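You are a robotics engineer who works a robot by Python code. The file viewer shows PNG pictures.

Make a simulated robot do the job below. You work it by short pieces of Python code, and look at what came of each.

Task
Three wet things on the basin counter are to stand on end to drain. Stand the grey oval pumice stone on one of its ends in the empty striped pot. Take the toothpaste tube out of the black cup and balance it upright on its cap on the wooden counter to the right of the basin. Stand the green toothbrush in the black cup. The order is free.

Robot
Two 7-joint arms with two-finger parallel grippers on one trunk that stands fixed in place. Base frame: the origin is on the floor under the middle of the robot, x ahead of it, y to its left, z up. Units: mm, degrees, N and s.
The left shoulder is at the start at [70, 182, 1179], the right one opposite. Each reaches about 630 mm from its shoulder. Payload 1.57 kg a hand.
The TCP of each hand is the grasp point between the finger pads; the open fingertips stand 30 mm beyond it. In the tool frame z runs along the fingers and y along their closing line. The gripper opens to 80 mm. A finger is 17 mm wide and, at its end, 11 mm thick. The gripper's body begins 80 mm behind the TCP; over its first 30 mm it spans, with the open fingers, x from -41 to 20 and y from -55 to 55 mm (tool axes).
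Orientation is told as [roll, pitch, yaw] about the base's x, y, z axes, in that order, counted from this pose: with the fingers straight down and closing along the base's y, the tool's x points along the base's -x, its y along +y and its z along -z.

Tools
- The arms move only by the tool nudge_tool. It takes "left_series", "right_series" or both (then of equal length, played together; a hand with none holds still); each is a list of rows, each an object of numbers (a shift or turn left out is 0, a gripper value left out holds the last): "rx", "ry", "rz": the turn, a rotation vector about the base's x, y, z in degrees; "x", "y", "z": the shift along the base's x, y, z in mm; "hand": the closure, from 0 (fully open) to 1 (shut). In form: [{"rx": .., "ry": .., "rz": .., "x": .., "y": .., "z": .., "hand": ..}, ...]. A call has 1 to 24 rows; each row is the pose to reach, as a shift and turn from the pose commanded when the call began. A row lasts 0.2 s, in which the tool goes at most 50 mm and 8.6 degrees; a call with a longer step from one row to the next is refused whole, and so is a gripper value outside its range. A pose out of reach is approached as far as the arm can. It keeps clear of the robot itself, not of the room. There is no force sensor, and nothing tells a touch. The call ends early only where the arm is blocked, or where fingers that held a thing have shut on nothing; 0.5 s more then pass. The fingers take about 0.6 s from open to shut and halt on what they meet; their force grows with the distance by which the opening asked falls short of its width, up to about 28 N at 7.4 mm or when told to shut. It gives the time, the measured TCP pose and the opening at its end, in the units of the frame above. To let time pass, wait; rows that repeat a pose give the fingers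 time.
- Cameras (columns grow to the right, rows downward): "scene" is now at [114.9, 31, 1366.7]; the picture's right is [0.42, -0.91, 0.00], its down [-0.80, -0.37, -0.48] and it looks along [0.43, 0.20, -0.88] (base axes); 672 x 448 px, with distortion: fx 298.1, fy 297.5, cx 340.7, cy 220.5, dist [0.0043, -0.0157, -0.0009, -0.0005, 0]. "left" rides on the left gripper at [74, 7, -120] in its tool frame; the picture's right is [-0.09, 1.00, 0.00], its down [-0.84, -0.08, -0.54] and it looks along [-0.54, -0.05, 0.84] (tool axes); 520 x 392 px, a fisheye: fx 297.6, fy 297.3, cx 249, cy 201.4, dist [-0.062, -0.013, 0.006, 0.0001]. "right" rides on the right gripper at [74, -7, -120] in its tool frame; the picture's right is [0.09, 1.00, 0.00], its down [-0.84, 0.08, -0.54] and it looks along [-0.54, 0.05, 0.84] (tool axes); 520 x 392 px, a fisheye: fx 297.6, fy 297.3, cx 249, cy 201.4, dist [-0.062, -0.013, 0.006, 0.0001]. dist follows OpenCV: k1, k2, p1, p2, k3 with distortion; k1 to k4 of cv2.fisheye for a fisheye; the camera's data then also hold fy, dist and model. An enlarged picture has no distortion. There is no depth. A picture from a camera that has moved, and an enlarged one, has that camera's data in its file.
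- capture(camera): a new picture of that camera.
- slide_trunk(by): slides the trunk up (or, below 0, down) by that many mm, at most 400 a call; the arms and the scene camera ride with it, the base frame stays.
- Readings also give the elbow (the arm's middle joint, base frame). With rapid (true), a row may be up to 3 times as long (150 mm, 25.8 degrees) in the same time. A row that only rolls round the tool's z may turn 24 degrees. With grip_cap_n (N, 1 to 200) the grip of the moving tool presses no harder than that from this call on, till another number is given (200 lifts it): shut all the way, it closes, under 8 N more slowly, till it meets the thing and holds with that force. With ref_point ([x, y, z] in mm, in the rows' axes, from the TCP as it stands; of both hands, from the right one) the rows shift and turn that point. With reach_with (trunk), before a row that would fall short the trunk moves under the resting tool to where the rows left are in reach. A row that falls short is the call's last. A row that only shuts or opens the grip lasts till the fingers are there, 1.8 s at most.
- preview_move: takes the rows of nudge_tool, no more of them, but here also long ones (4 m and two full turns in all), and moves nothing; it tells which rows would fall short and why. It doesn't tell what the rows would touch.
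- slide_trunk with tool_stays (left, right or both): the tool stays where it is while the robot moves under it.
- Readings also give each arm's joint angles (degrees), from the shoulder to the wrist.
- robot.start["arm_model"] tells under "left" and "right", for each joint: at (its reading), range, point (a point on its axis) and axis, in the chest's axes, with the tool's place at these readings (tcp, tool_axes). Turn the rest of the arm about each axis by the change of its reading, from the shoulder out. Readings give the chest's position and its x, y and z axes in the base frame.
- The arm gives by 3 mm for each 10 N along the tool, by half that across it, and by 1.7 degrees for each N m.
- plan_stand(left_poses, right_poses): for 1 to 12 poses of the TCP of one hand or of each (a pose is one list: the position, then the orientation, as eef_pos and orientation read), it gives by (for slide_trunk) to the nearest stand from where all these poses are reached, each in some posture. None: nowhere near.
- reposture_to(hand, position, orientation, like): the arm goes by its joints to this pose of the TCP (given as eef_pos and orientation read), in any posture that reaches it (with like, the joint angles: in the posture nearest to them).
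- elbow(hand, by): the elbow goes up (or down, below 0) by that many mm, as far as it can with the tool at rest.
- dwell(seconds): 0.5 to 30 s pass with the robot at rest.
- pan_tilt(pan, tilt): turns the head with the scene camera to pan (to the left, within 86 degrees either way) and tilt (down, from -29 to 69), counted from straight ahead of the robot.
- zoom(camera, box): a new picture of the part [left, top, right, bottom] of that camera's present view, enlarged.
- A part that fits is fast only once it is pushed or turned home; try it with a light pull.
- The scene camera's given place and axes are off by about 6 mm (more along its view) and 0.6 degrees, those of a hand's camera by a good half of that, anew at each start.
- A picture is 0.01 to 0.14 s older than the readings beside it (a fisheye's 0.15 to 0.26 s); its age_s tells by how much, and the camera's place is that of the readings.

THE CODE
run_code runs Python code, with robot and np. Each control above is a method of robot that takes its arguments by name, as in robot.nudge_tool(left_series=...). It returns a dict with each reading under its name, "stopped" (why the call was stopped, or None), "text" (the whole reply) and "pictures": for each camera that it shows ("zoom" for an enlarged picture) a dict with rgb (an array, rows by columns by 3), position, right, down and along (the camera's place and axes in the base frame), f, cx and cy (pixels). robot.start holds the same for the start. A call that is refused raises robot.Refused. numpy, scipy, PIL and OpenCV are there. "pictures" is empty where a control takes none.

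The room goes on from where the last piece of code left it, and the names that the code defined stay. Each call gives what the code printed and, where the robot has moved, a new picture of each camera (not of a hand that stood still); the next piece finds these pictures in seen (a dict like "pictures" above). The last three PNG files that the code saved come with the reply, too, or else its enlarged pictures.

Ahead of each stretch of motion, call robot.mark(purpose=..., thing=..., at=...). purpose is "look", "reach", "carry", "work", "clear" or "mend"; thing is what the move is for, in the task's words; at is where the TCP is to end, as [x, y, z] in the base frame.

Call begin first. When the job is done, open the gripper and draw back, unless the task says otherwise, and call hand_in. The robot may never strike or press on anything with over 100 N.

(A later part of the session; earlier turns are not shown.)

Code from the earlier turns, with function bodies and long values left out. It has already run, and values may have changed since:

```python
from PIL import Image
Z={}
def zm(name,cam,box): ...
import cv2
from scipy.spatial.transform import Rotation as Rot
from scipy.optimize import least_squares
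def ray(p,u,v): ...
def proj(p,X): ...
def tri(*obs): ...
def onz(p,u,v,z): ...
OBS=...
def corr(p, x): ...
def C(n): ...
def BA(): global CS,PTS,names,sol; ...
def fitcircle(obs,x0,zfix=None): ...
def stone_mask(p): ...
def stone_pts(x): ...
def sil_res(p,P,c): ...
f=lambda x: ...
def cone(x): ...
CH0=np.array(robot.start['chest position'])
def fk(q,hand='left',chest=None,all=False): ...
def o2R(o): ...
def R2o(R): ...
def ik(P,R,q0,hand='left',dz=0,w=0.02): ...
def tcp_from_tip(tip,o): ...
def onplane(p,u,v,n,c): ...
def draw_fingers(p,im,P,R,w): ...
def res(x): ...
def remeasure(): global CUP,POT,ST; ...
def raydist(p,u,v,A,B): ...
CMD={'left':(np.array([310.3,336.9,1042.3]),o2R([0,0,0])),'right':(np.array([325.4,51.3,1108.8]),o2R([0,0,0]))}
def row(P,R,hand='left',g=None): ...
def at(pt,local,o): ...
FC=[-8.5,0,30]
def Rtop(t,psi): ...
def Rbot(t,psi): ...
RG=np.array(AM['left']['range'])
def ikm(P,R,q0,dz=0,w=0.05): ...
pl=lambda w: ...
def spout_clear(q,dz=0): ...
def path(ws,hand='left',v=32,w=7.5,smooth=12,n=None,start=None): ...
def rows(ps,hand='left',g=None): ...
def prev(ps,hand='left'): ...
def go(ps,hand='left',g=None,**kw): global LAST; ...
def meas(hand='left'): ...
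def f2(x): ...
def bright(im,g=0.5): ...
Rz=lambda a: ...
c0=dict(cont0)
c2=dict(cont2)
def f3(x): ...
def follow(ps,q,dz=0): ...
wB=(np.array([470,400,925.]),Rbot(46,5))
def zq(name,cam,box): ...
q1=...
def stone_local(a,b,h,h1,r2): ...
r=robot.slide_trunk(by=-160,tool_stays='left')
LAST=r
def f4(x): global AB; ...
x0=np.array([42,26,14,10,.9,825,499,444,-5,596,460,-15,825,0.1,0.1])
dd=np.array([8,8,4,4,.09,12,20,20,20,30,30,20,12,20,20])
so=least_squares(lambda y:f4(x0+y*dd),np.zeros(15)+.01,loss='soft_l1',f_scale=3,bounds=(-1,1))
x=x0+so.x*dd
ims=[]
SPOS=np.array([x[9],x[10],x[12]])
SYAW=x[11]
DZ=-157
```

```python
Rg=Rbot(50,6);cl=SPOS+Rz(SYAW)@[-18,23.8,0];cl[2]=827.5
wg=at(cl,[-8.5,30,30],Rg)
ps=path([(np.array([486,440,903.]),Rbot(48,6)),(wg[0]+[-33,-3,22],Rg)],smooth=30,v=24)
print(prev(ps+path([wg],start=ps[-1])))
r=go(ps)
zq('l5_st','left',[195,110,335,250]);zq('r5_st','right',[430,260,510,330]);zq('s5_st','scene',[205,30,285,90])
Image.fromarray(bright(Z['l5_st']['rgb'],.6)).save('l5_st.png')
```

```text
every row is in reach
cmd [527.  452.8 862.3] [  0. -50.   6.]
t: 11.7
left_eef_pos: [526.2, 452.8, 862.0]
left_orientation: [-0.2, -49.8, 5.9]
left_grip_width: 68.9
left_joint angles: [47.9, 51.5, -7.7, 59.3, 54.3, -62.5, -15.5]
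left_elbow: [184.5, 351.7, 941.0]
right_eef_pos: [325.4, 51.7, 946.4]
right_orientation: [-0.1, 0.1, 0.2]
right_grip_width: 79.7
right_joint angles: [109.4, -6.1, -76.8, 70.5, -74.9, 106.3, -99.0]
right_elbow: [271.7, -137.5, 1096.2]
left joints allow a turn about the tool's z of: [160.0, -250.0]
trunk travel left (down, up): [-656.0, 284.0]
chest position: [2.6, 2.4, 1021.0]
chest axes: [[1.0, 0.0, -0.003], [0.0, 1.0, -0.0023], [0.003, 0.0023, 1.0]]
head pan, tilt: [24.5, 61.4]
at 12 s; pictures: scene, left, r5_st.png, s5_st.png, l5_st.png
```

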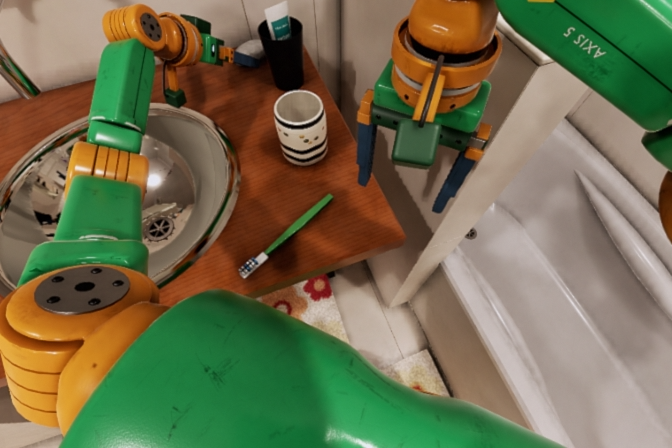

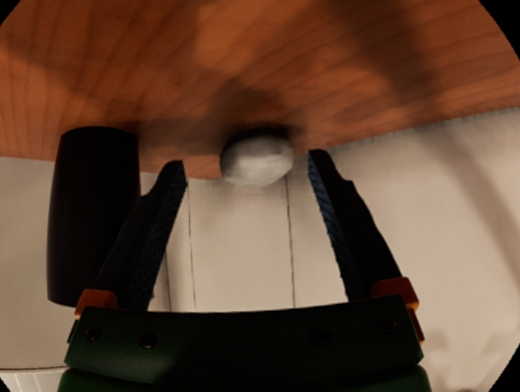

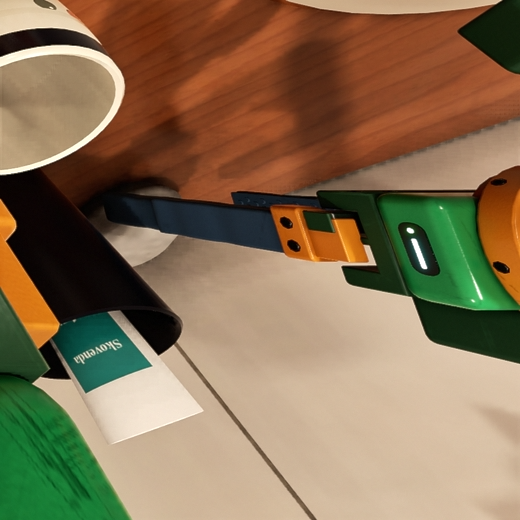

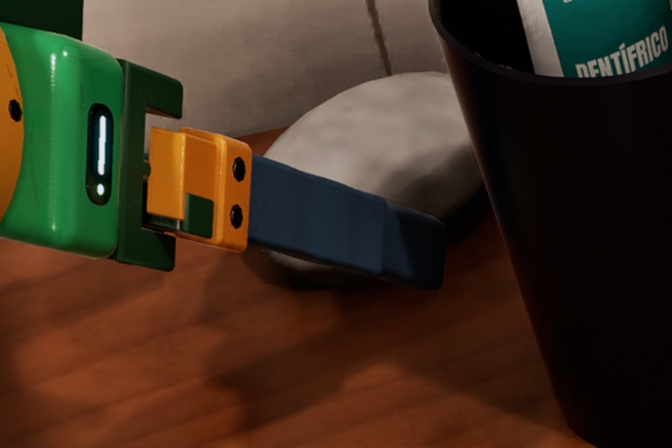

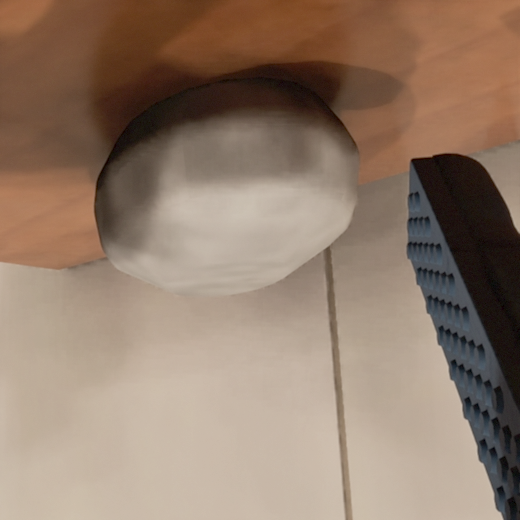

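```python
c5={'l5_st':np.array([(94,212),(99,183),(124,129),(160,101),(210,82),(255,77),(295,84),(323,100),(352,136),(360,160),(356,205),(348,227),(318,254),(270,286),(215,296),(160,288),(115,266),(102,245)],float),
's5_st':np.array([(264,152),(300,117),(345,90),(395,74),(435,71),(275,275),(310,285)],float),'r5_st':np.array([(178,238),(160,254),(135,266)],float)}
def stone_local(a,b,h,h1,r2,h0=2.5,r3=.6):
    t=np.linspace(0,2*np.pi,60,endpoint=False);L=[]
    for rr,z in[(1,h0),(1,-h0),(r2,h1),(r2,-h1),(r3,h),(r3,-h)]:
        L.append(np.stack([a*rr*np.cos(t),b*rr*np.sin(t),z+0*t],1))
    return np.vstack(L)
c2all=dict(c2)
for use in(['l4_st'],['l2_st','s2_st','r2_st'],[]):
    c2={**{k:c2all[k] for k in use},**c5}
    x0=np.array([42,26,15,10,.9,825,499,444,-5,596,460,-15,825,0.1,0.1])
    so=least_squares(lambda y:f4(x0+y*dd),np.zeros(15)+.01,loss='soft_l1',f_scale=3,bounds=(-1,1));x=x0+so.x*dd;print(use,x,np.std(so.fun));f4(x)
ims=[]
for n in('s5_st','l5_st','l4_st'):
    im=bright(Z[n]['rgb'],.6).copy()
    q=proj(C(n),AB[1]);cv2.polylines(im,[cv2.convexHull(q.astype(np.int32))],True,(0,255,0),1)
    ims.append(im[:448,:520])
Image.fromarray(np.hstack(ims)).save('a.png')
print(proj(C('l5_st'),PTS['bc']),'seen (62,268)',proj(C('l4_tu'),[PTS['tubeL'],PTS['tubeR']]),'seen (236,420),(143,427)',proj(C('r5_st'),[PTS['tubeL'],PTS['tubeR']]),'seen (203,411),(109,444)')
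```

```text
['l4_st'] [ 42.25  25.69  14.68   9.47   0.9  825.63 498.88 443.98  -5.37 592.35 462.17  -8.39 826.88  -0.41   0.12] 2.4295944251972927
['l2_st', 's2_st', 'r2_st'] [ 42.15  25.89  15.25   9.23   0.91 825.3  499.09 444.22  -5.42 595.92 459.9  -14.98 825.22   5.85  -0.38] 3.688583258744552
[] [ 42.26  25.85  14.61   9.75   0.9  825.33 499.05 444.17  -5.47 591.73 462.16  -3.71 827.17  -5.54  -0.08] 1.9873463601634327
[[ 51.72 266.98]] seen (62,268) [[207.69 430.48]
 [120.63 435.27]] seen (236,420),(143,427) [[205.08 412.03]
 [109.65 446.07]] seen (203,411),(109,444)
at 12 s; pictures: a.png
```

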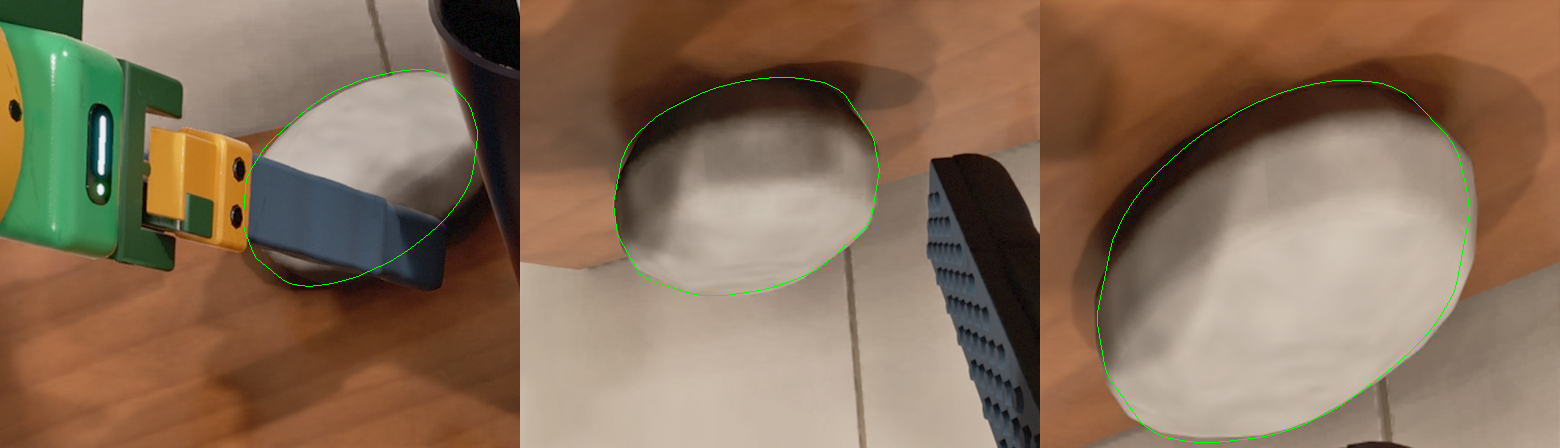

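```python
SS=np.array([42.2,25.8,14.7,9.5,.9]);SPOS=np.array([595.5,462.3,825.3]);SYAW=-14.5
cl=SPOS+Rz(SYAW)@[-15,24.1,0];cl[2]=827
wg=at(cl,[-8.5,29.5,30],Rg)
ps=path([(wg[0]+[-12,-1.3,4],Rg),wg],v=14)
wg2=(wg[0]+Rz(6)@[-8,-6.5,0],Rg)
p2=[(wg[0]+Rz(6)@np.array(d),Rg) for d in([0,-1,0],[-1,-2,0],[-3.5,-3.5,0],[-6,-5,0],[-8,-6.5,0])]
print(prev(ps+p2))
rr=rows(ps,g=0.15)+[row(*p,g=gg) for p,gg in zip(p2,[.2,.25,.3,.34,.38])]
r=robot.nudge_tool(left_series=rr,grip_cap_n=10);LAST=r;CMD['left']=p2[-1];print(p2[-1][0]);print(r['text'])
zq('l6_st','left',[180,100,320,240]);zq('r6_st','right',[435,265,495,325]);zq('s6_st','scene',[205,30,285,90])
for n in('l6_st','s6_st','r6_st'):Image.fromarray(bright(Z[n]['rgb'],.6)).save(n+'.png')
```

```text
every row is in reach
[554.53 449.78 839.77]
t: 14.3
left_eef_pos: [556.0, 449.7, 841.6]
left_orientation: [0.0, -50.2, 5.8]
left_grip_width: 49.9
left_joint angles: [58.9, 43.9, -11.6, 39.4, 52.0, -54.7, -25.7]
left_elbow: [219.9, 329.1, 953.5]
right_eef_pos: [325.1, 51.8, 946.5]
right_orientation: [-0.1, 0.1, 0.2]
right_grip_width: 79.7
right_joint angles: [109.4, -6.2, -76.8, 70.4, -74.9, 106.3, -99.1]
right_elbow: [271.7, -137.5, 1096.2]
left joints allow a turn about the tool's z of: [150.0, -230.0]
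trunk travel left (down, up): [-656.0, 284.0]
chest position: [2.4, 2.2, 1021.0]
chest axes: [[1.0, -0.0001, -0.0027], [0.0001, 1.0, -0.0021], [0.0027, 0.0021, 1.0]]
head pan, tilt: [24.5, 61.4]
at 14 s; pictures: scene, left, l6_st.png, s6_st.png, r6_st.png
```

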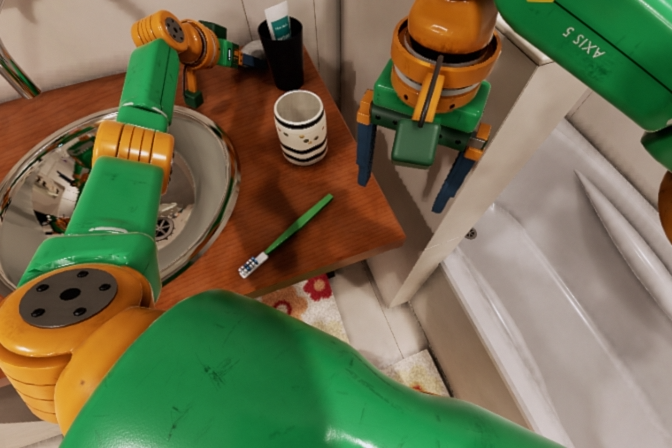

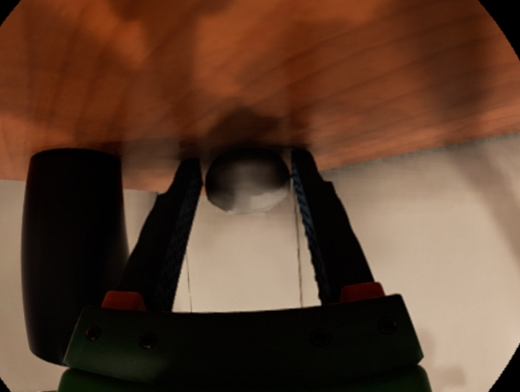

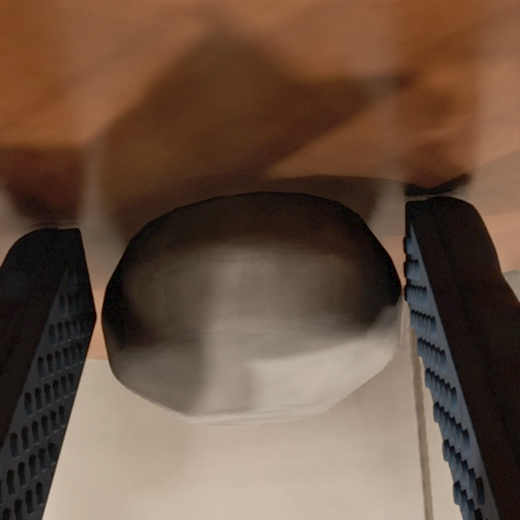

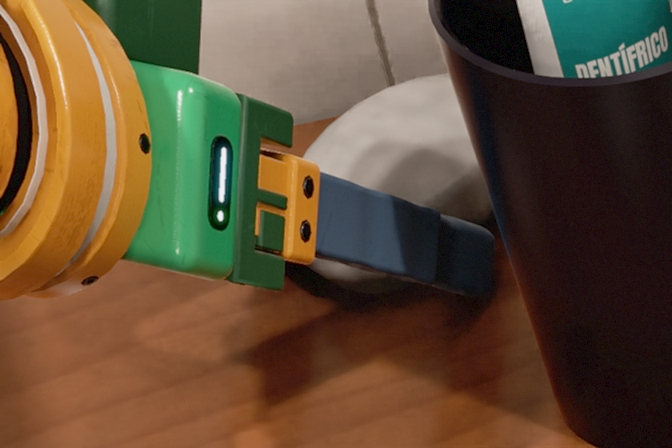

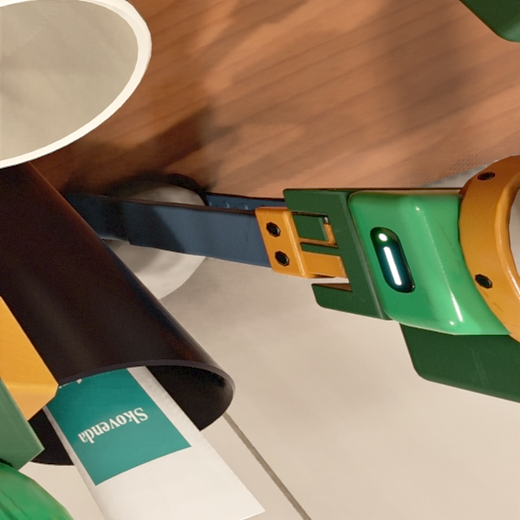

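```python
c6={'l6_st':np.array([(102,315),(108,280),(135,232),(170,209),(215,195),(270,191),(320,196),(355,212),(388,250),(402,288),(398,338),(388,361),(355,390),(320,414),(240,424),(185,416),(128,388),(109,365)],float),
's6_st':np.array([(312,150),(340,117),(385,89),(435,75),(335,287)],float),'r6_st':np.array([(203,262),(185,283),(163,298),(170,185),(196,192)],float)}
L=stone_local(*SS)
def fit_stone(cs,x0,dd):
    def P(x):return L@(Rz(x[3])@Rot.from_euler('xy',x[4:6],degrees=True).as_matrix()).T+x[:3]
    so=least_squares(lambda y:np.r_[np.concatenate([sil_res(C(n),P(x0+y*dd),c) for n,c in cs.items()]),y*3],np.zeros(6)+.01,loss='soft_l1',f_scale=3)
    x=x0+so.x*dd;print(x,np.std(so.fun))
    ims=[]
    for n in cs:
        im=bright(Z[n]['rgb'],.6).copy();draw_fingers(C(n),im,*meas(),LAST['left_grip_width'])
        cv2.polylines(im,[cv2.convexHull(proj(C(n),P(x)).astype(np.int32))],True,(0,255,0),1);ims.append(im[:448,:520])
    Image.fromarray(np.hstack(ims)).save('a.png');return x
x=fit_stone(c6,np.array([595,455,825.3,3,0,0]),np.array([10,10,3,20,2,2]))
Pm,Rm=meas();print('front corner in stone frame',Rz(x[3]).T@(Pm+Rm@FC-x[:3]))
```

```text
[597.29 453.83 825.64  -4.36   0.17  -0.82] 3.5913750761267624
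front corner in stone frame [-12.81  -2.23   3.29]
at 14 s; pictures: a.png
```

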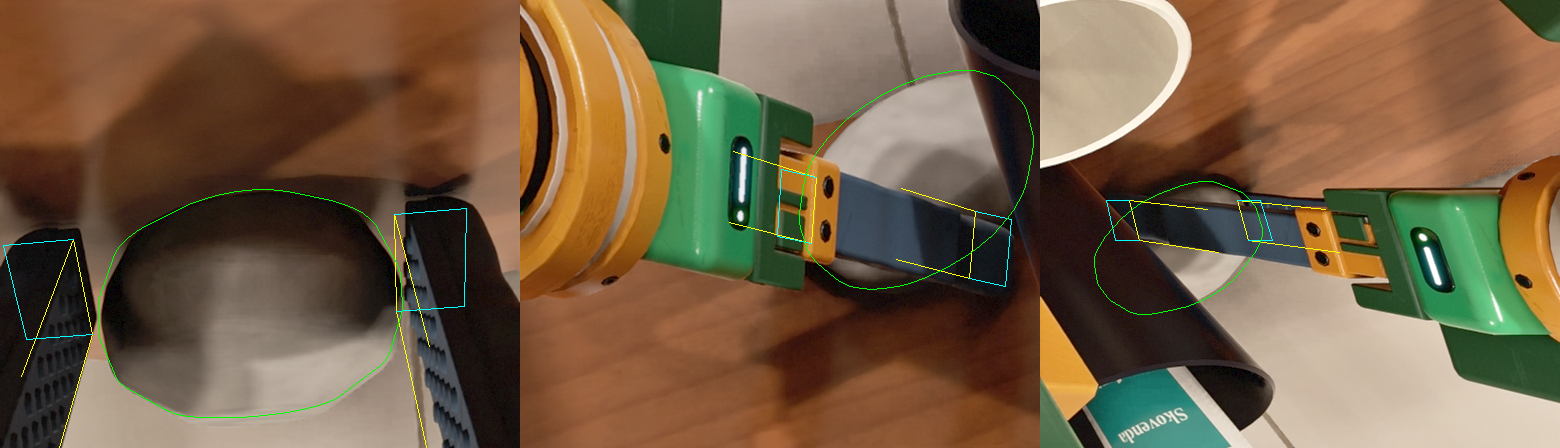

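```python
P0=CMD['left'][0]
p2=[(P0+Rz(6)@np.array(d),Rg) for d in([-2,0,0],[-4,-1.5,0],[-6,-3.5,0],[-7,-4.5,0],[-7,-4.5,0])]
rr=[row(*p,g=gg) for p,gg in zip(p2,[.38,.38,.38,.38,.5])]
r=robot.nudge_tool(left_series=rr,grip_cap_n=10);LAST=r;CMD['left']=p2[-1];print(p2[-1][0]);print(r['text'])
zq('l7_st','left',[180,100,320,240]);zq('r7_st','right',[435,265,495,325]);zq('s7_st','scene',[205,30,285,90])
for n in('l7_st','s7_st','r7_st'):Image.fromarray(bright(Z[n]['rgb'],.6)).save(n+'.png')
```

```text
[548.04 444.57 839.77]
t: 16.2
left_eef_pos: [547.5, 444.3, 840.6]
left_orientation: [-0.2, -49.9, 6.0]
left_grip_width: 41.0
left_joint angles: [53.1, 45.9, -10.5, 48.4, 52.0, -57.0, -20.2]
left_elbow: [205.7, 334.0, 941.8]
right_eef_pos: [325.6, 50.4, 947.5]
right_orientation: [-0.1, 0.1, 0.2]
right_grip_width: 79.7
right_joint angles: [109.4, -6.2, -76.9, 70.2, -74.9, 106.3, -99.3]
right_elbow: [271.7, -137.5, 1096.2]
left joints allow a turn about the tool's z of: [160.0, -240.0]
trunk travel left (down, up): [-656.0, 284.0]
chest position: [1.6, 2.1, 1020.0]
chest axes: [[1.0, 0.0, -0.0023], [0.0, 1.0, -0.0016], [0.0023, 0.0016, 1.0]]
head pan, tilt: [24.5, 61.4]
at 16 s; pictures: scene, left, l7_st.png, s7_st.png, r7_st.png
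```

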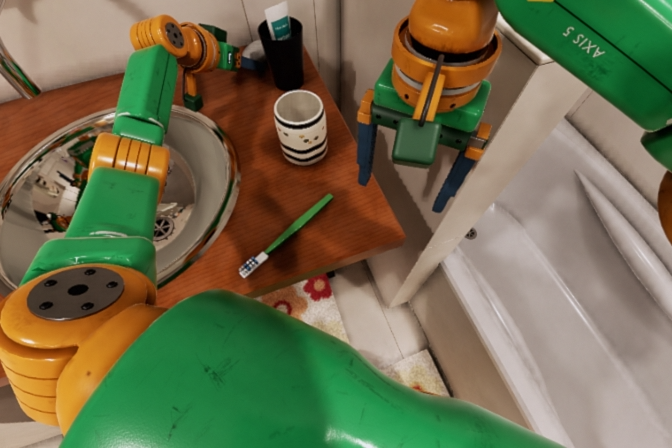

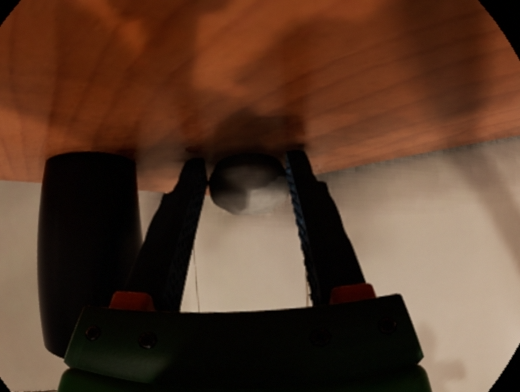

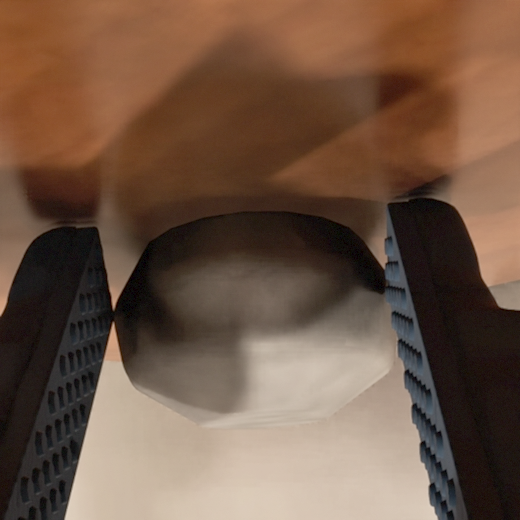

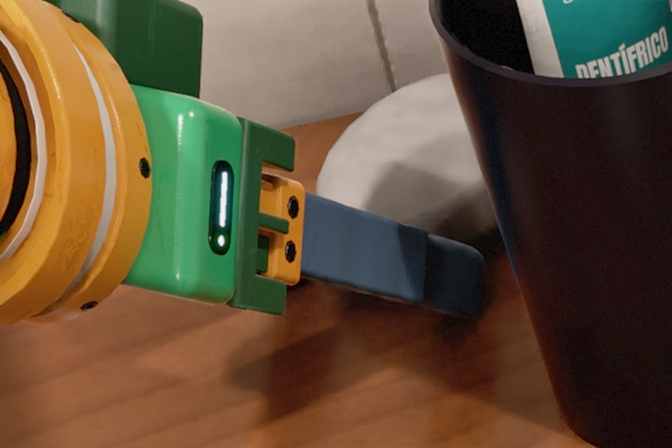

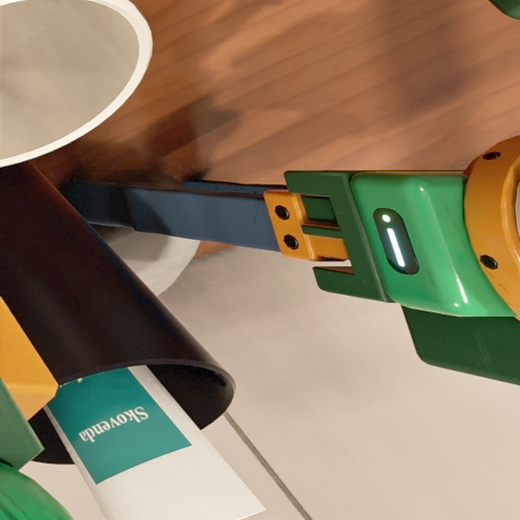

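```python
c7={'l7_st':np.array([(114,318),(125,286),(149,243),(185,224),(225,214),(265,211),(315,216),(350,229),(383,266),(392,365),(325,417),(260,424),(200,425),(133,386),(120,355)],float),
's7_st':np.array([(317,190),(330,150),(362,113),(403,86),(442,74)],float),'r7_st':np.array([(199,245),(185,270),(160,294)],float)}
x=fit_stone(c7,np.array([595,455,825.3,3,0,0]),np.array([10,10,3,20,2,2]))
Pm,Rm=meas();print('front corner in stone frame',Rz(x[3]).T@(Pm+Rm@FC-x[:3]))
```

```text
[603.26 447.89 825.21  -2.07  -0.77  -2.33] 3.7341660791500786
front corner in stone frame [-27.44  -1.71   2.57]
at 16 s; pictures: a.png
```

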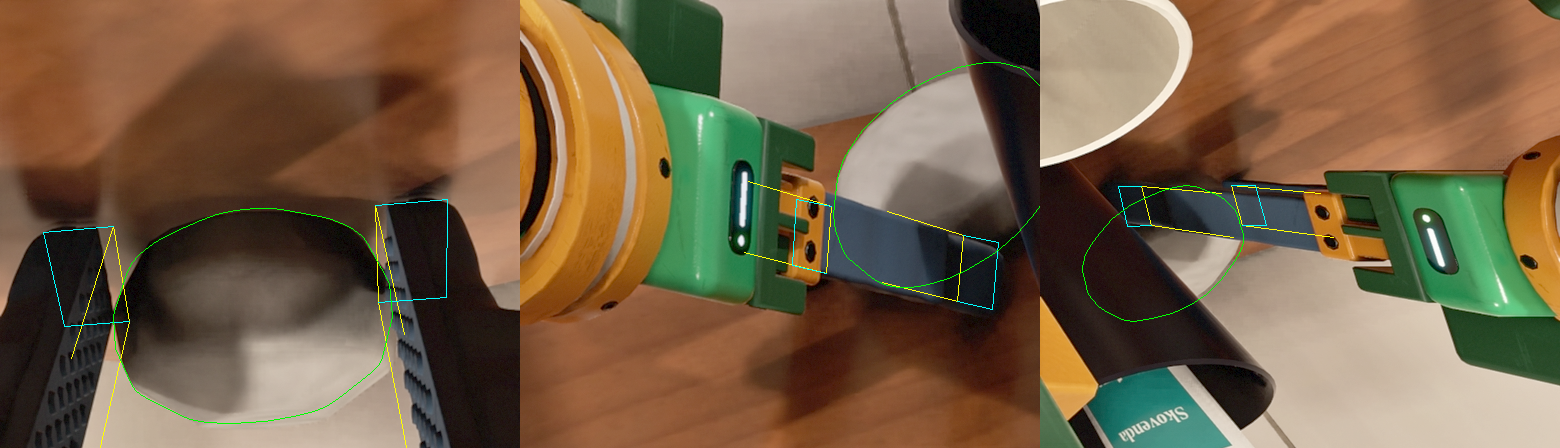

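```python
robot.mark(purpose='carry',thing='grey oval pumice stone',at=[405,248,940])
P0=CMD['left'][0]
ps=path([(P0+[-10,-1,14],Rg),(P0+[-60,-8,32],Rg)],v=20,smooth=25)
print(prev(ps));r=go(ps)
zq('l8_st','left',[170,70,330,240]);zq('r8_st','right',[440,250,510,320]);zq('s8_st','scene',[185,30,275,100])
for n in('l8_st','s8_st','r8_st'):Image.fromarray(bright(Z[n]['rgb'],.6)).save(n+'.png')
```

```text
every row is in reach
cmd [488.  436.6 871.8] [  0. -50.   6.]
t: 18.4
left_eef_pos: [487.2, 436.5, 871.0]
left_orientation: [-0.2, -49.8, 6.0]
left_grip_width: 40.2
left_joint angles: [29.1, 59.0, 1.8, 81.4, 57.3, -65.9, -3.2]
left_elbow: [146.6, 370.1, 934.7]
right_eef_pos: [325.8, 50.8, 947.4]
right_orientation: [-0.1, 0.1, 0.2]
right_grip_width: 79.7
right_joint angles: [109.4, -6.1, -76.9, 70.3, -74.9, 106.3, -99.2]
right_elbow: [271.7, -137.5, 1096.2]
left joints allow a turn about the tool's z of: [170.0, -280.0]
trunk travel left (down, up): [-656.0, 284.0]
chest position: [2.0, 2.2, 1019.3]
chest axes: [[1.0, 0.0, -0.0026], [0.0, 1.0, -0.0023], [0.0026, 0.0023, 1.0]]
head pan, tilt: [24.5, 61.4]
at 18 s; pictures: scene, left, l8_st.png, s8_st.png, r8_st.png
```

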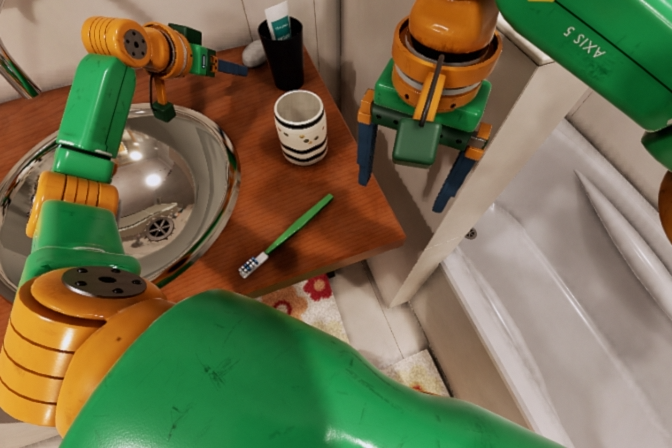

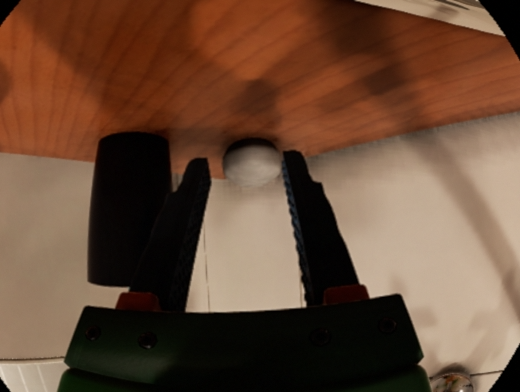

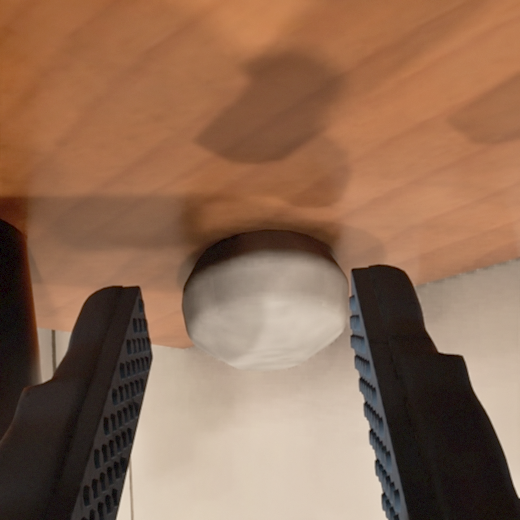

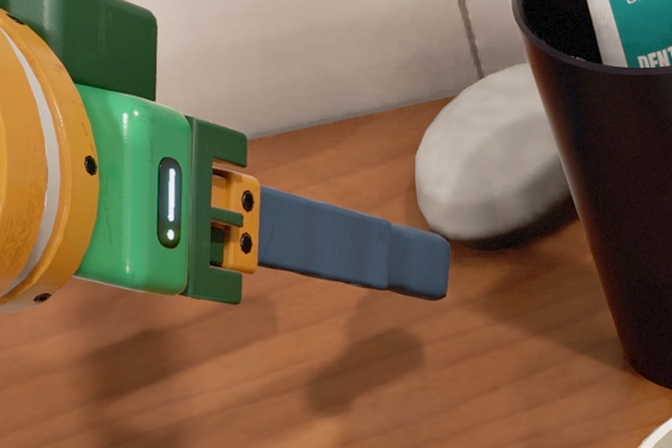

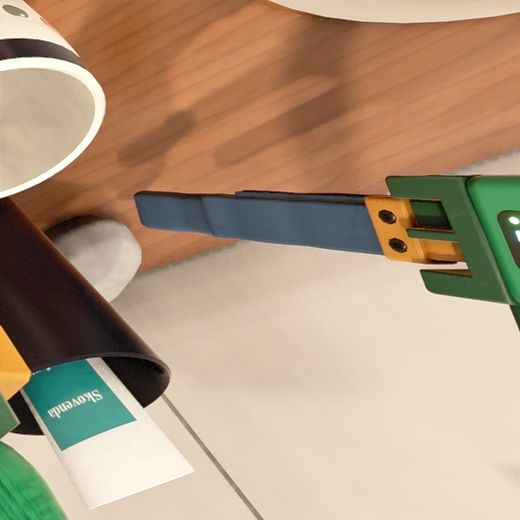

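```python
c8={'l8_st':np.array([(183,305),(186,280),(200,256),(225,238),(270,229),(305,234),(330,247),(346,278),(348,310),(342,334),(295,364),(240,370),(193,342)],float),
's8_st':np.array([(415,165),(425,131),(446,103),(475,81),(505,68),(526,63),(417,200),(432,229),(490,250),(535,240),(570,218)],float),'r8_st':np.array([(142,258),(134,278),(112,301),(130,232),(110,219),(85,215),(55,225)],float)}
x=fit_stone(c8,np.array([600,450,825.3,3,0,0]),np.array([10,10,3,20,2,2]))
```

```text
[603.54 448.94 823.71   0.74   0.83  -1.29] 2.9473603820158965
at 18 s; pictures: a.png
```

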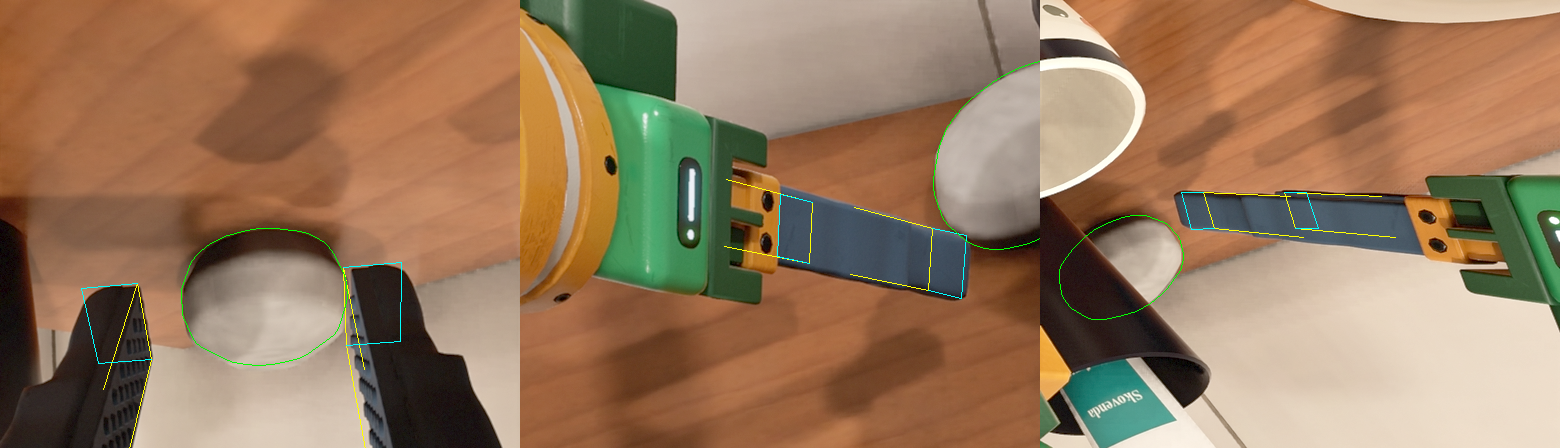

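```python
SPOS=np.array([603.5,449,824.5]);SYAW=1.5
CMD['right']=meas('right')[0],o2R([0,0,0])
LC=[8.5,0,30]
Rh=Rz(-14)@o2R([90,0,0])
wh=at([410,253,1000],LC,Rh)
for t in(36,39,42,45,48):
  for psi in(60,67,74):
    Rp=Rbot(t,psi);w1=at([412.3,234.3,985],LC,Rp);w2=at([412.3,234.3,892],LC,Rp)
    print(t,psi,robot.preview_move(right_series=[row(*w,'right') for w in(wh,w1,w2)])['text'][:190])
for t,psi in((55,8),(56,9),(56,11)):
    Rg=Rbot(t,psi);wg=at(SPOS+Rz(psi)@[8,0,4],FC,Rg)
    print(t,psi,np.linalg.norm(wg[0]-210*Rg[:,2]-[73,185,1020]),prev(path([wg])),wg[0]+Rg@[92,7,-128])
```

```text
36 60 right hand would fall short: row 2, 3 (row 2: the arm would meet the robot's body; short by 5.0 mm and 30.0 degrees; no clear posture reaches the last pose from here; it does with the tool t
36 67 right hand would fall short: row 2, 3 (row 2: joint 2, 7 at its end (1 is at the shoulder); short by 6.0 mm and 32.0 degrees; no clear posture reaches the last pose from here; it does with t
36 74 right hand would fall short: row 2, 3 (row 2: joint 2, 7 at its end (1 is at the shoulder); short by 6.0 mm and 41.0 degrees; no clear posture reaches the last pose from here; it does with t
39 60 right hand would fall short: row 2, 3 (row 2: joint 2 at its end (1 is at the shoulder); short by 3.0 mm and 21.0 degrees; another posture of the arm reaches the last pose; with reach_with t
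39 67 right hand would fall short: row 2, 3 (row 2: joint 2, 7 at its end (1 is at the shoulder); short by 4.0 mm and 24.0 degrees; another posture of the arm reaches the last pose; with reach_wit
39 74 right hand would fall short: row 2, 3 (row 2: joint 2, 7 at its end (1 is at the shoulder); short by 5.0 mm and 37.0 degrees; the last pose is in reach with the trunk moved by 50.0 mm; with 
42 60 right hand would fall short: row 2 (row 2: the arm would meet the robot's body; short by 1.0 mm and 8.0 degrees; another posture of the arm reaches the last pose; with reach_with the robot l
42 67 right hand would fall short: row 2, 3 (row 2: joint 2, 7 at its end (1 is at the shoulder); short by 3.0 mm and 17.0 degrees; another posture of the arm reaches the last pose; with reach_wit
42 74 right hand would fall short: row 2, 3 (row 2: joint 7 at its end (1 is at the shoulder); short by 5.0 mm and 31.0 degrees; another posture of the arm reaches the last pose; with reach_with t
45 60 every row is in reach
45 67 right hand would fall short: row 2, 3 (row 2: joint 7 at its end (1 is at the shoulder); short by 2.0 mm and 9.0 degrees; another posture of the arm reaches the last pose; with reach_with th
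45 74 right hand would fall short: row 2, 3 (row 2: joint 7 at its end (1 is at the shoulder); short by 4.0 mm and 28.0 degrees; another posture of the arm reaches the last pose; with reach_with t
48 60 every row is in reach
48 67 right hand would fall short: row 2 (row 2: joint 7 at its end (1 is at the shoulder); short by 1.0 mm and 3.0 degrees; another posture of the arm reaches the last pose; with reach_with the r
48 74 right hand would fall short: row 2, 3 (row 2: joint 7 at its end (1 is at the shoulder); short by 3.0 mm and 24.0 degrees; another posture of the arm reaches the last pose; with reach_with t
55 8 418.0452906941177 every row is in reach [425.2  431.01 836.8 ]
56 9 415.09326686585615 every row is in reach [425.42 427.88 833.53]
56 11 412.3212082842784 every row is in reach [426.27 421.68 833.53]
at 18 s; pictures: scene
```

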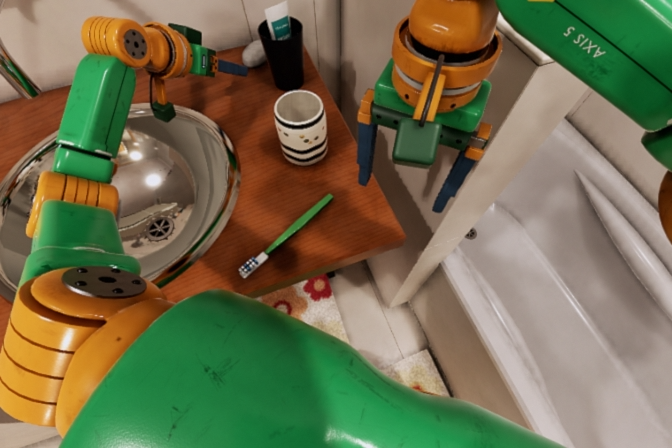

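```python
Rg=Rbot(56,9.5);wg=at(SPOS+Rz(9.5)@[8,0,5],FC,Rg)
robot.mark(purpose='mend',thing='grey oval pumice stone',at=[float(v) for v in wg[0]])
ps=path([(wg[0]+Rz(9.5)@[-40,2,9],Rg),wg],v=16,smooth=25)
print(prev(ps))
rr=[row(*p,g=gg) for p,gg in zip(ps,[.35]+[.21]*30)]
r=robot.nudge_tool(left_series=rr);LAST=r;CMD['left']=ps[-1];print(ps[-1][0]);print(r['text'])
zq('l9_st','left',[170,90,330,250]);zq('r9_st','right',[435,265,495,325]);zq('s9_st','scene',[205,30,285,90])
for n in('l9_st','s9_st','r9_st'):Image.fromarray(bright(Z[n]['rgb'],.6)).save(n+'.png')
```

```text
every row is in reach
[582.17 445.43 839.23]
t: 21.3
left_eef_pos: [582.5, 445.5, 838.9]
left_orientation: [0.0, -55.8, 9.2]
left_grip_width: 62.7
left_joint angles: [60.6, 39.0, -11.3, 33.6, 48.9, -43.9, -24.7]
left_elbow: [229.9, 318.0, 952.9]
right_eef_pos: [326.0, 50.7, 947.4]
right_orientation: [-0.1, 0.1, 0.1]
right_grip_width: 79.7
right_joint angles: [109.4, -6.2, -76.8, 70.4, -74.9, 106.3, -99.1]
right_elbow: [271.7, -137.5, 1096.2]
left joints allow a turn about the tool's z of: [150.0, -230.0]
trunk travel left (down, up): [-656.0, 284.0]
chest position: [3.7, 2.1, 1018.9]
chest axes: [[1.0, -0.0001, -0.0032], [0.0001, 1.0, -0.002], [0.0032, 0.002, 1.0]]
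head pan, tilt: [24.5, 61.4]
at 21 s; pictures: scene, left, l9_st.png, s9_st.png, r9_st.png
```

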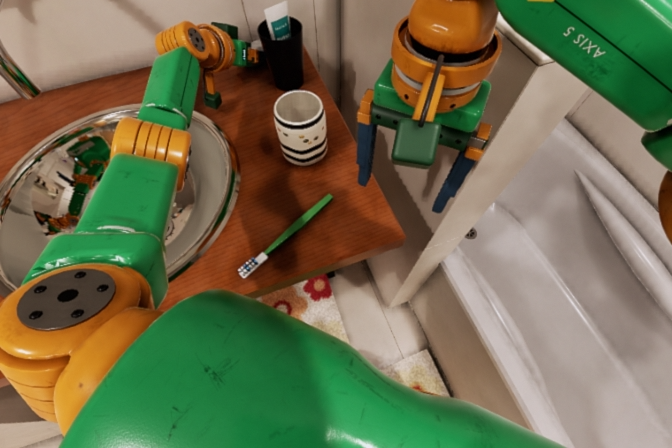

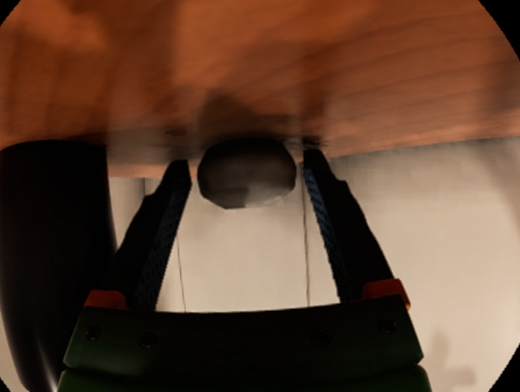

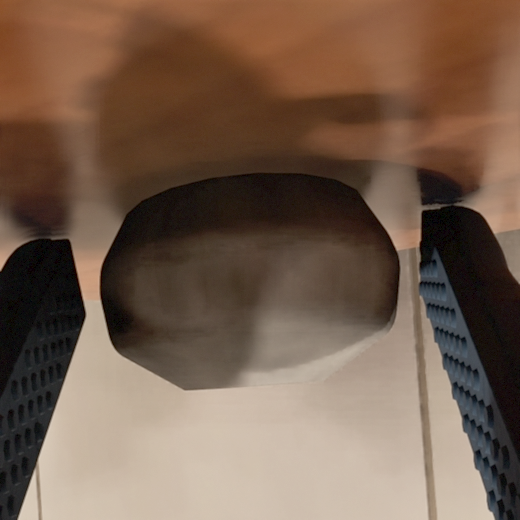

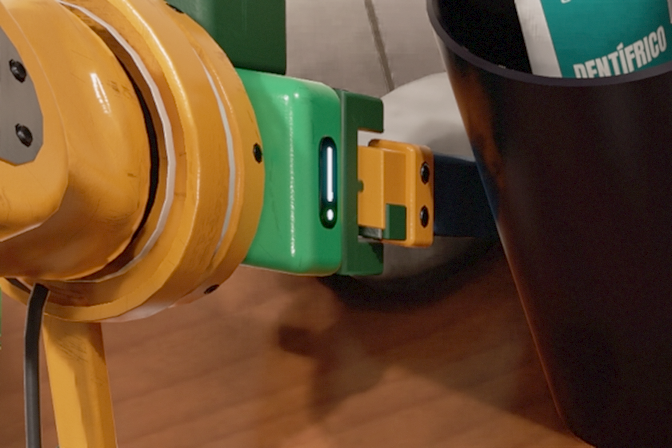

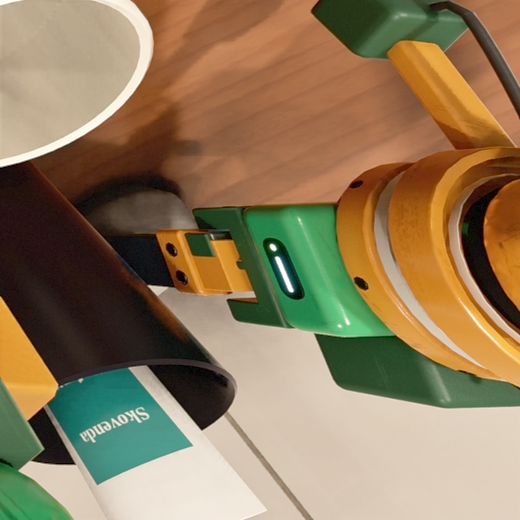

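```python
r=go([CMD['left']],g=0.5,grip_cap_n=18)
zq('l10_st','left',[170,90,330,250])
im=draw_fingers(C('l10_st'),bright(Z['l10_st']['rgb'],.6).copy(),*meas(),LAST['left_grip_width']);Image.fromarray(im).save('l10_st.png')
```

```text
cmd [582.2 445.4 839.2] [ -0.  -56.    9.5]
t: 22.2
left_eef_pos: [582.1, 445.1, 838.9]
left_orientation: [-0.1, -55.7, 9.3]
left_grip_width: 51.7
left_joint angles: [60.2, 39.1, -11.4, 34.3, 48.6, -44.2, -23.9]
left_elbow: [230.1, 315.6, 951.8]
right_eef_pos: [325.9, 50.9, 947.4]
right_orientation: [-0.1, 0.1, 0.2]
right_grip_width: 79.7
right_joint angles: [109.4, -6.2, -76.8, 70.4, -74.9, 106.3, -99.1]
right_elbow: [271.7, -137.5, 1096.2]
left joints allow a turn about the tool's z of: [150.0, -230.0]
trunk travel left (down, up): [-656.0, 284.0]
chest position: [3.6, 2.3, 1018.9]
chest axes: [[1.0, 0.0001, -0.0031], [-0.0001, 1.0, -0.0022], [0.0031, 0.0022, 1.0]]
head pan, tilt: [24.5, 61.4]
at 22 s; pictures: scene, left, l10_st.png
```

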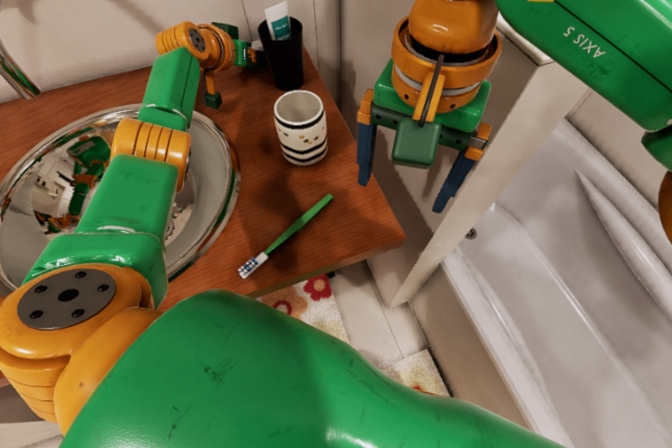

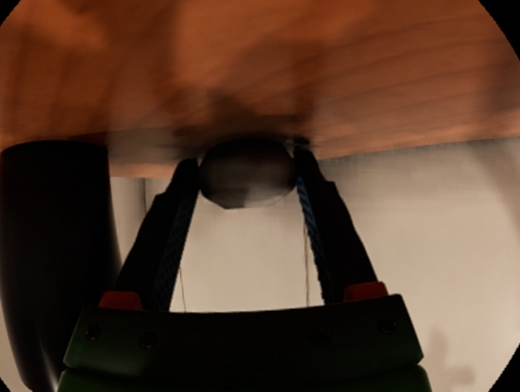

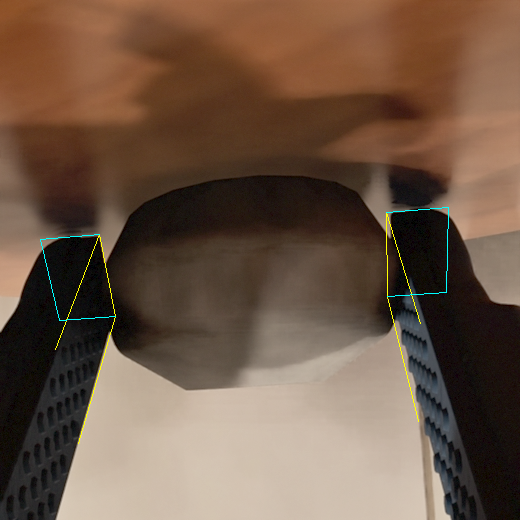

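```python
Pm,Rm=meas();RS=Rz(6);TL=(Rm.T@(SPOS+[1,0,1]-Pm),Rm.T@RS)   # stone in left tool
def left_for(c,Rs):
    R=Rs@TL[1].T;return np.array(c,float)-R@TL[0],R
def stone_in_pot(psi):
    ez=Rz(psi)[:,1];ex=np.array([0,0,1.]);return np.stack([ex,np.cross(ez,ex),ez],1)
def right_for(c,Rs,mode,t,gx=19):
    Rrel=stone_in_pot(0).T@mode(t,0);R=Rs@Rrel;lc=LC if mode is Rbot else FC
    return at(np.array(c,float)+Rs@[gx,0,0],lc,R)
def ikh(P,R,q0,hand,dz=-158):
    mid=RG.mean(1);half=(RG[:,1]-RG[:,0])/2
    def r(q):
        p,T=fk(q,hand,CH0+[3,2.5,dz]);return np.r_[p-P,3*np.degrees(Rot.from_matrix(T@R.T).as_rotvec()),.03*(q-q0)]
    s=least_squares(r,np.clip(q0,RG[:,0]+3.1,RG[:,1]-3.1),bounds=(RG[:,0]+3,RG[:,1]-3),max_nfev=40);return s.x,np.linalg.norm(s.fun[:6])
def trace(ws,hand,dz=-158,q=None,start=None):
    q=np.array(LAST[hand+'_joint angles']) if q is None else q;st=start or CMD[hand]
    for w in ws:
        em=0
        for p in path([w],start=st,n=8):q,e=ikh(*p,q,hand,dz);em=max(em,e)
        st=w;print('    ',q.round(),round(em,1),'elbow,wrist',fk(q,hand,CH0+[3,2.5,dz],True)[2][[3,5]].round().tolist(),'cam',(w[0]+w[1]@[85,0,-125]).round())
    return q
for mode in(Rbot,Rtop):
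  for t,psi in((45,60),):
    c=np.array([365,235,975.]);Rs=Rz(-52)@Rot.from_euler('y',-15,degrees=True).as_matrix()
    wh=right_for(c,Rs,mode,t);w1=right_for([412.3,234.3,965],stone_in_pot(psi),mode,t);w2=right_for([412.3,234.3,873],stone_in_pot(psi),mode,t)
    print(mode.__name__,R2o(wh[1]),np.degrees(Rot.from_matrix(wh[1]@CMD['right'][1].T).magnitude()),robot.preview_move(right_series=[row(*w,'right') for w in(wh,w1,w2)])['text'][:190]);trace([wh,w1,w2],'right')
wl=left_for(c,Rs);trace([(np.array([480,425,880.]),Rg),wl],'left');
```

```text
Rbot [ 79.27 -10.55  -6.01] 79.49399223528775 every row is in reach
     [  69.    8.  -63.   92.  -98.   35. -113.] 0.0 elbow,wrist [[282.0, -190.0, 953.0], [352.0, -14.0, 1025.0]] cam [280.  78. 994.]
     [ 110.  -20.  -74.   50.  -92.   65. -165.] 0.0 elbow,wrist [[257.0, -84.0, 1092.0], [330.0, 93.0, 1160.0]] cam [ 330.   93. 1040.]
     [  97.  -15.  -85.   66. -104.   54. -154.] 0.0 elbow,wrist [[277.0, -102.0, 1046.0], [330.0, 93.0, 1068.0]] cam [330.  93. 948.]
Rtop [-79.27  10.55 173.99] 177.8961387931394 right hand would fall short: row 1 (row 1: joint 2 at its end (1 is at the shoulder); short by 129.0 mm and 147.0 degrees; another posture of the arm reaches the last pose; with reach_with t
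     [ 100.   13. -100.   92.  -18.    4.   15.] 15.0 elbow,wrist [[289.0, -205.0, 1052.0], [352.0, -14.0, 1025.0]] cam [ 447.   60. 1025.]
     [ 128.  -20. -107.   50.  -50.   47.    8.] 0.1 elbow,wrist [[233.0, -84.0, 1136.0], [330.0, 92.0, 1160.0]] cam [ 391.  197. 1160.]
     [ 122.  -20. -119.   66.  -58.   28.   20.] 0.0 elbow,wrist [[247.0, -86.0, 1116.0], [330.0, 92.0, 1068.0]] cam [ 391.  197. 1068.]
     [ 16.  57.  11.  95.  50. -62.   7.] 0.0 elbow,wrist [[125.0, 370.0, 914.0], [308.0, 396.0, 997.0]] cam [331. 400. 879.]
     [  3.  51.  47. 115. 110. -89. -29.] 0.0 elbow,wrist [[96.0, 364.0, 895.0], [219.0, 404.0, 1051.0]] cam [252. 364. 943.]
at 22 s; pictures: scene
```

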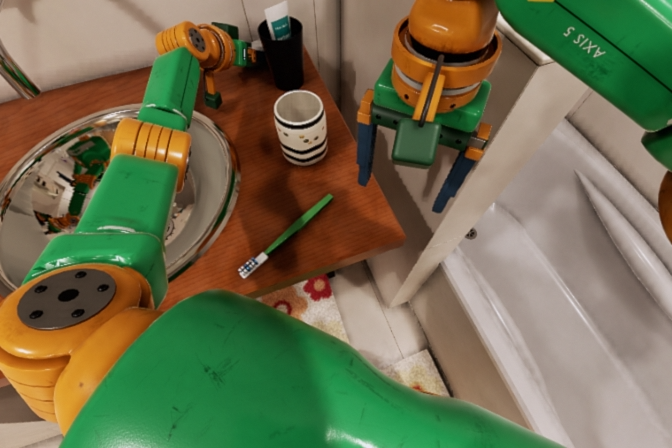

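```python
c=np.array([352,235,975.]);wl=left_for(c,Rs)
robot.mark(purpose='carry',thing='grey oval pumice stone',at=[float(v) for v in wl[0]])
P0=CMD['left'][0]
ps=path([(P0+[-18,0,16],Rg),(np.array([465,428,885.]),Rbot(56,6))],v=26,smooth=20)
print(prev(ps));r=go(ps)
zq('l11_st','left',[170,90,330,250]);zq('r11_st','right',[440,245,515,320]);zq('s11_st','scene',[185,35,275,105])
for n in('l11_st','s11_st','r11_st'):Image.fromarray(bright(Z[n]['rgb'],.7)).save(n+'.png')
```

```text
every row is in reach
cmd [465. 428. 885.] [ -0. -56.   6.]
t: 24.7
left_eef_pos: [464.7, 428.5, 884.9]
left_orientation: [-0.2, -55.9, 6.2]
left_grip_width: 51.5
left_joint angles: [8.4, 60.7, 17.8, 95.9, 58.3, -60.7, 2.4]
left_elbow: [105.5, 375.6, 923.5]
right_eef_pos: [325.8, 50.9, 947.4]
right_orientation: [-0.1, 0.1, 0.2]
right_grip_width: 79.7
right_joint angles: [109.4, -6.1, -76.9, 70.2, -74.9, 106.3, -99.3]
right_elbow: [271.7, -137.5, 1096.2]
left joints allow a turn about the tool's z of: [190.0, -310.0]
trunk travel left (down, up): [-656.0, 284.0]
chest position: [1.9, 2.9, 1019.7]
chest axes: [[1.0, 0.0, -0.0025], [0.0, 1.0, -0.0024], [0.0025, 0.0024, 1.0]]
head pan, tilt: [24.5, 61.4]
at 25 s; pictures: scene, left, l11_st.png, s11_st.png, r11_st.png
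```

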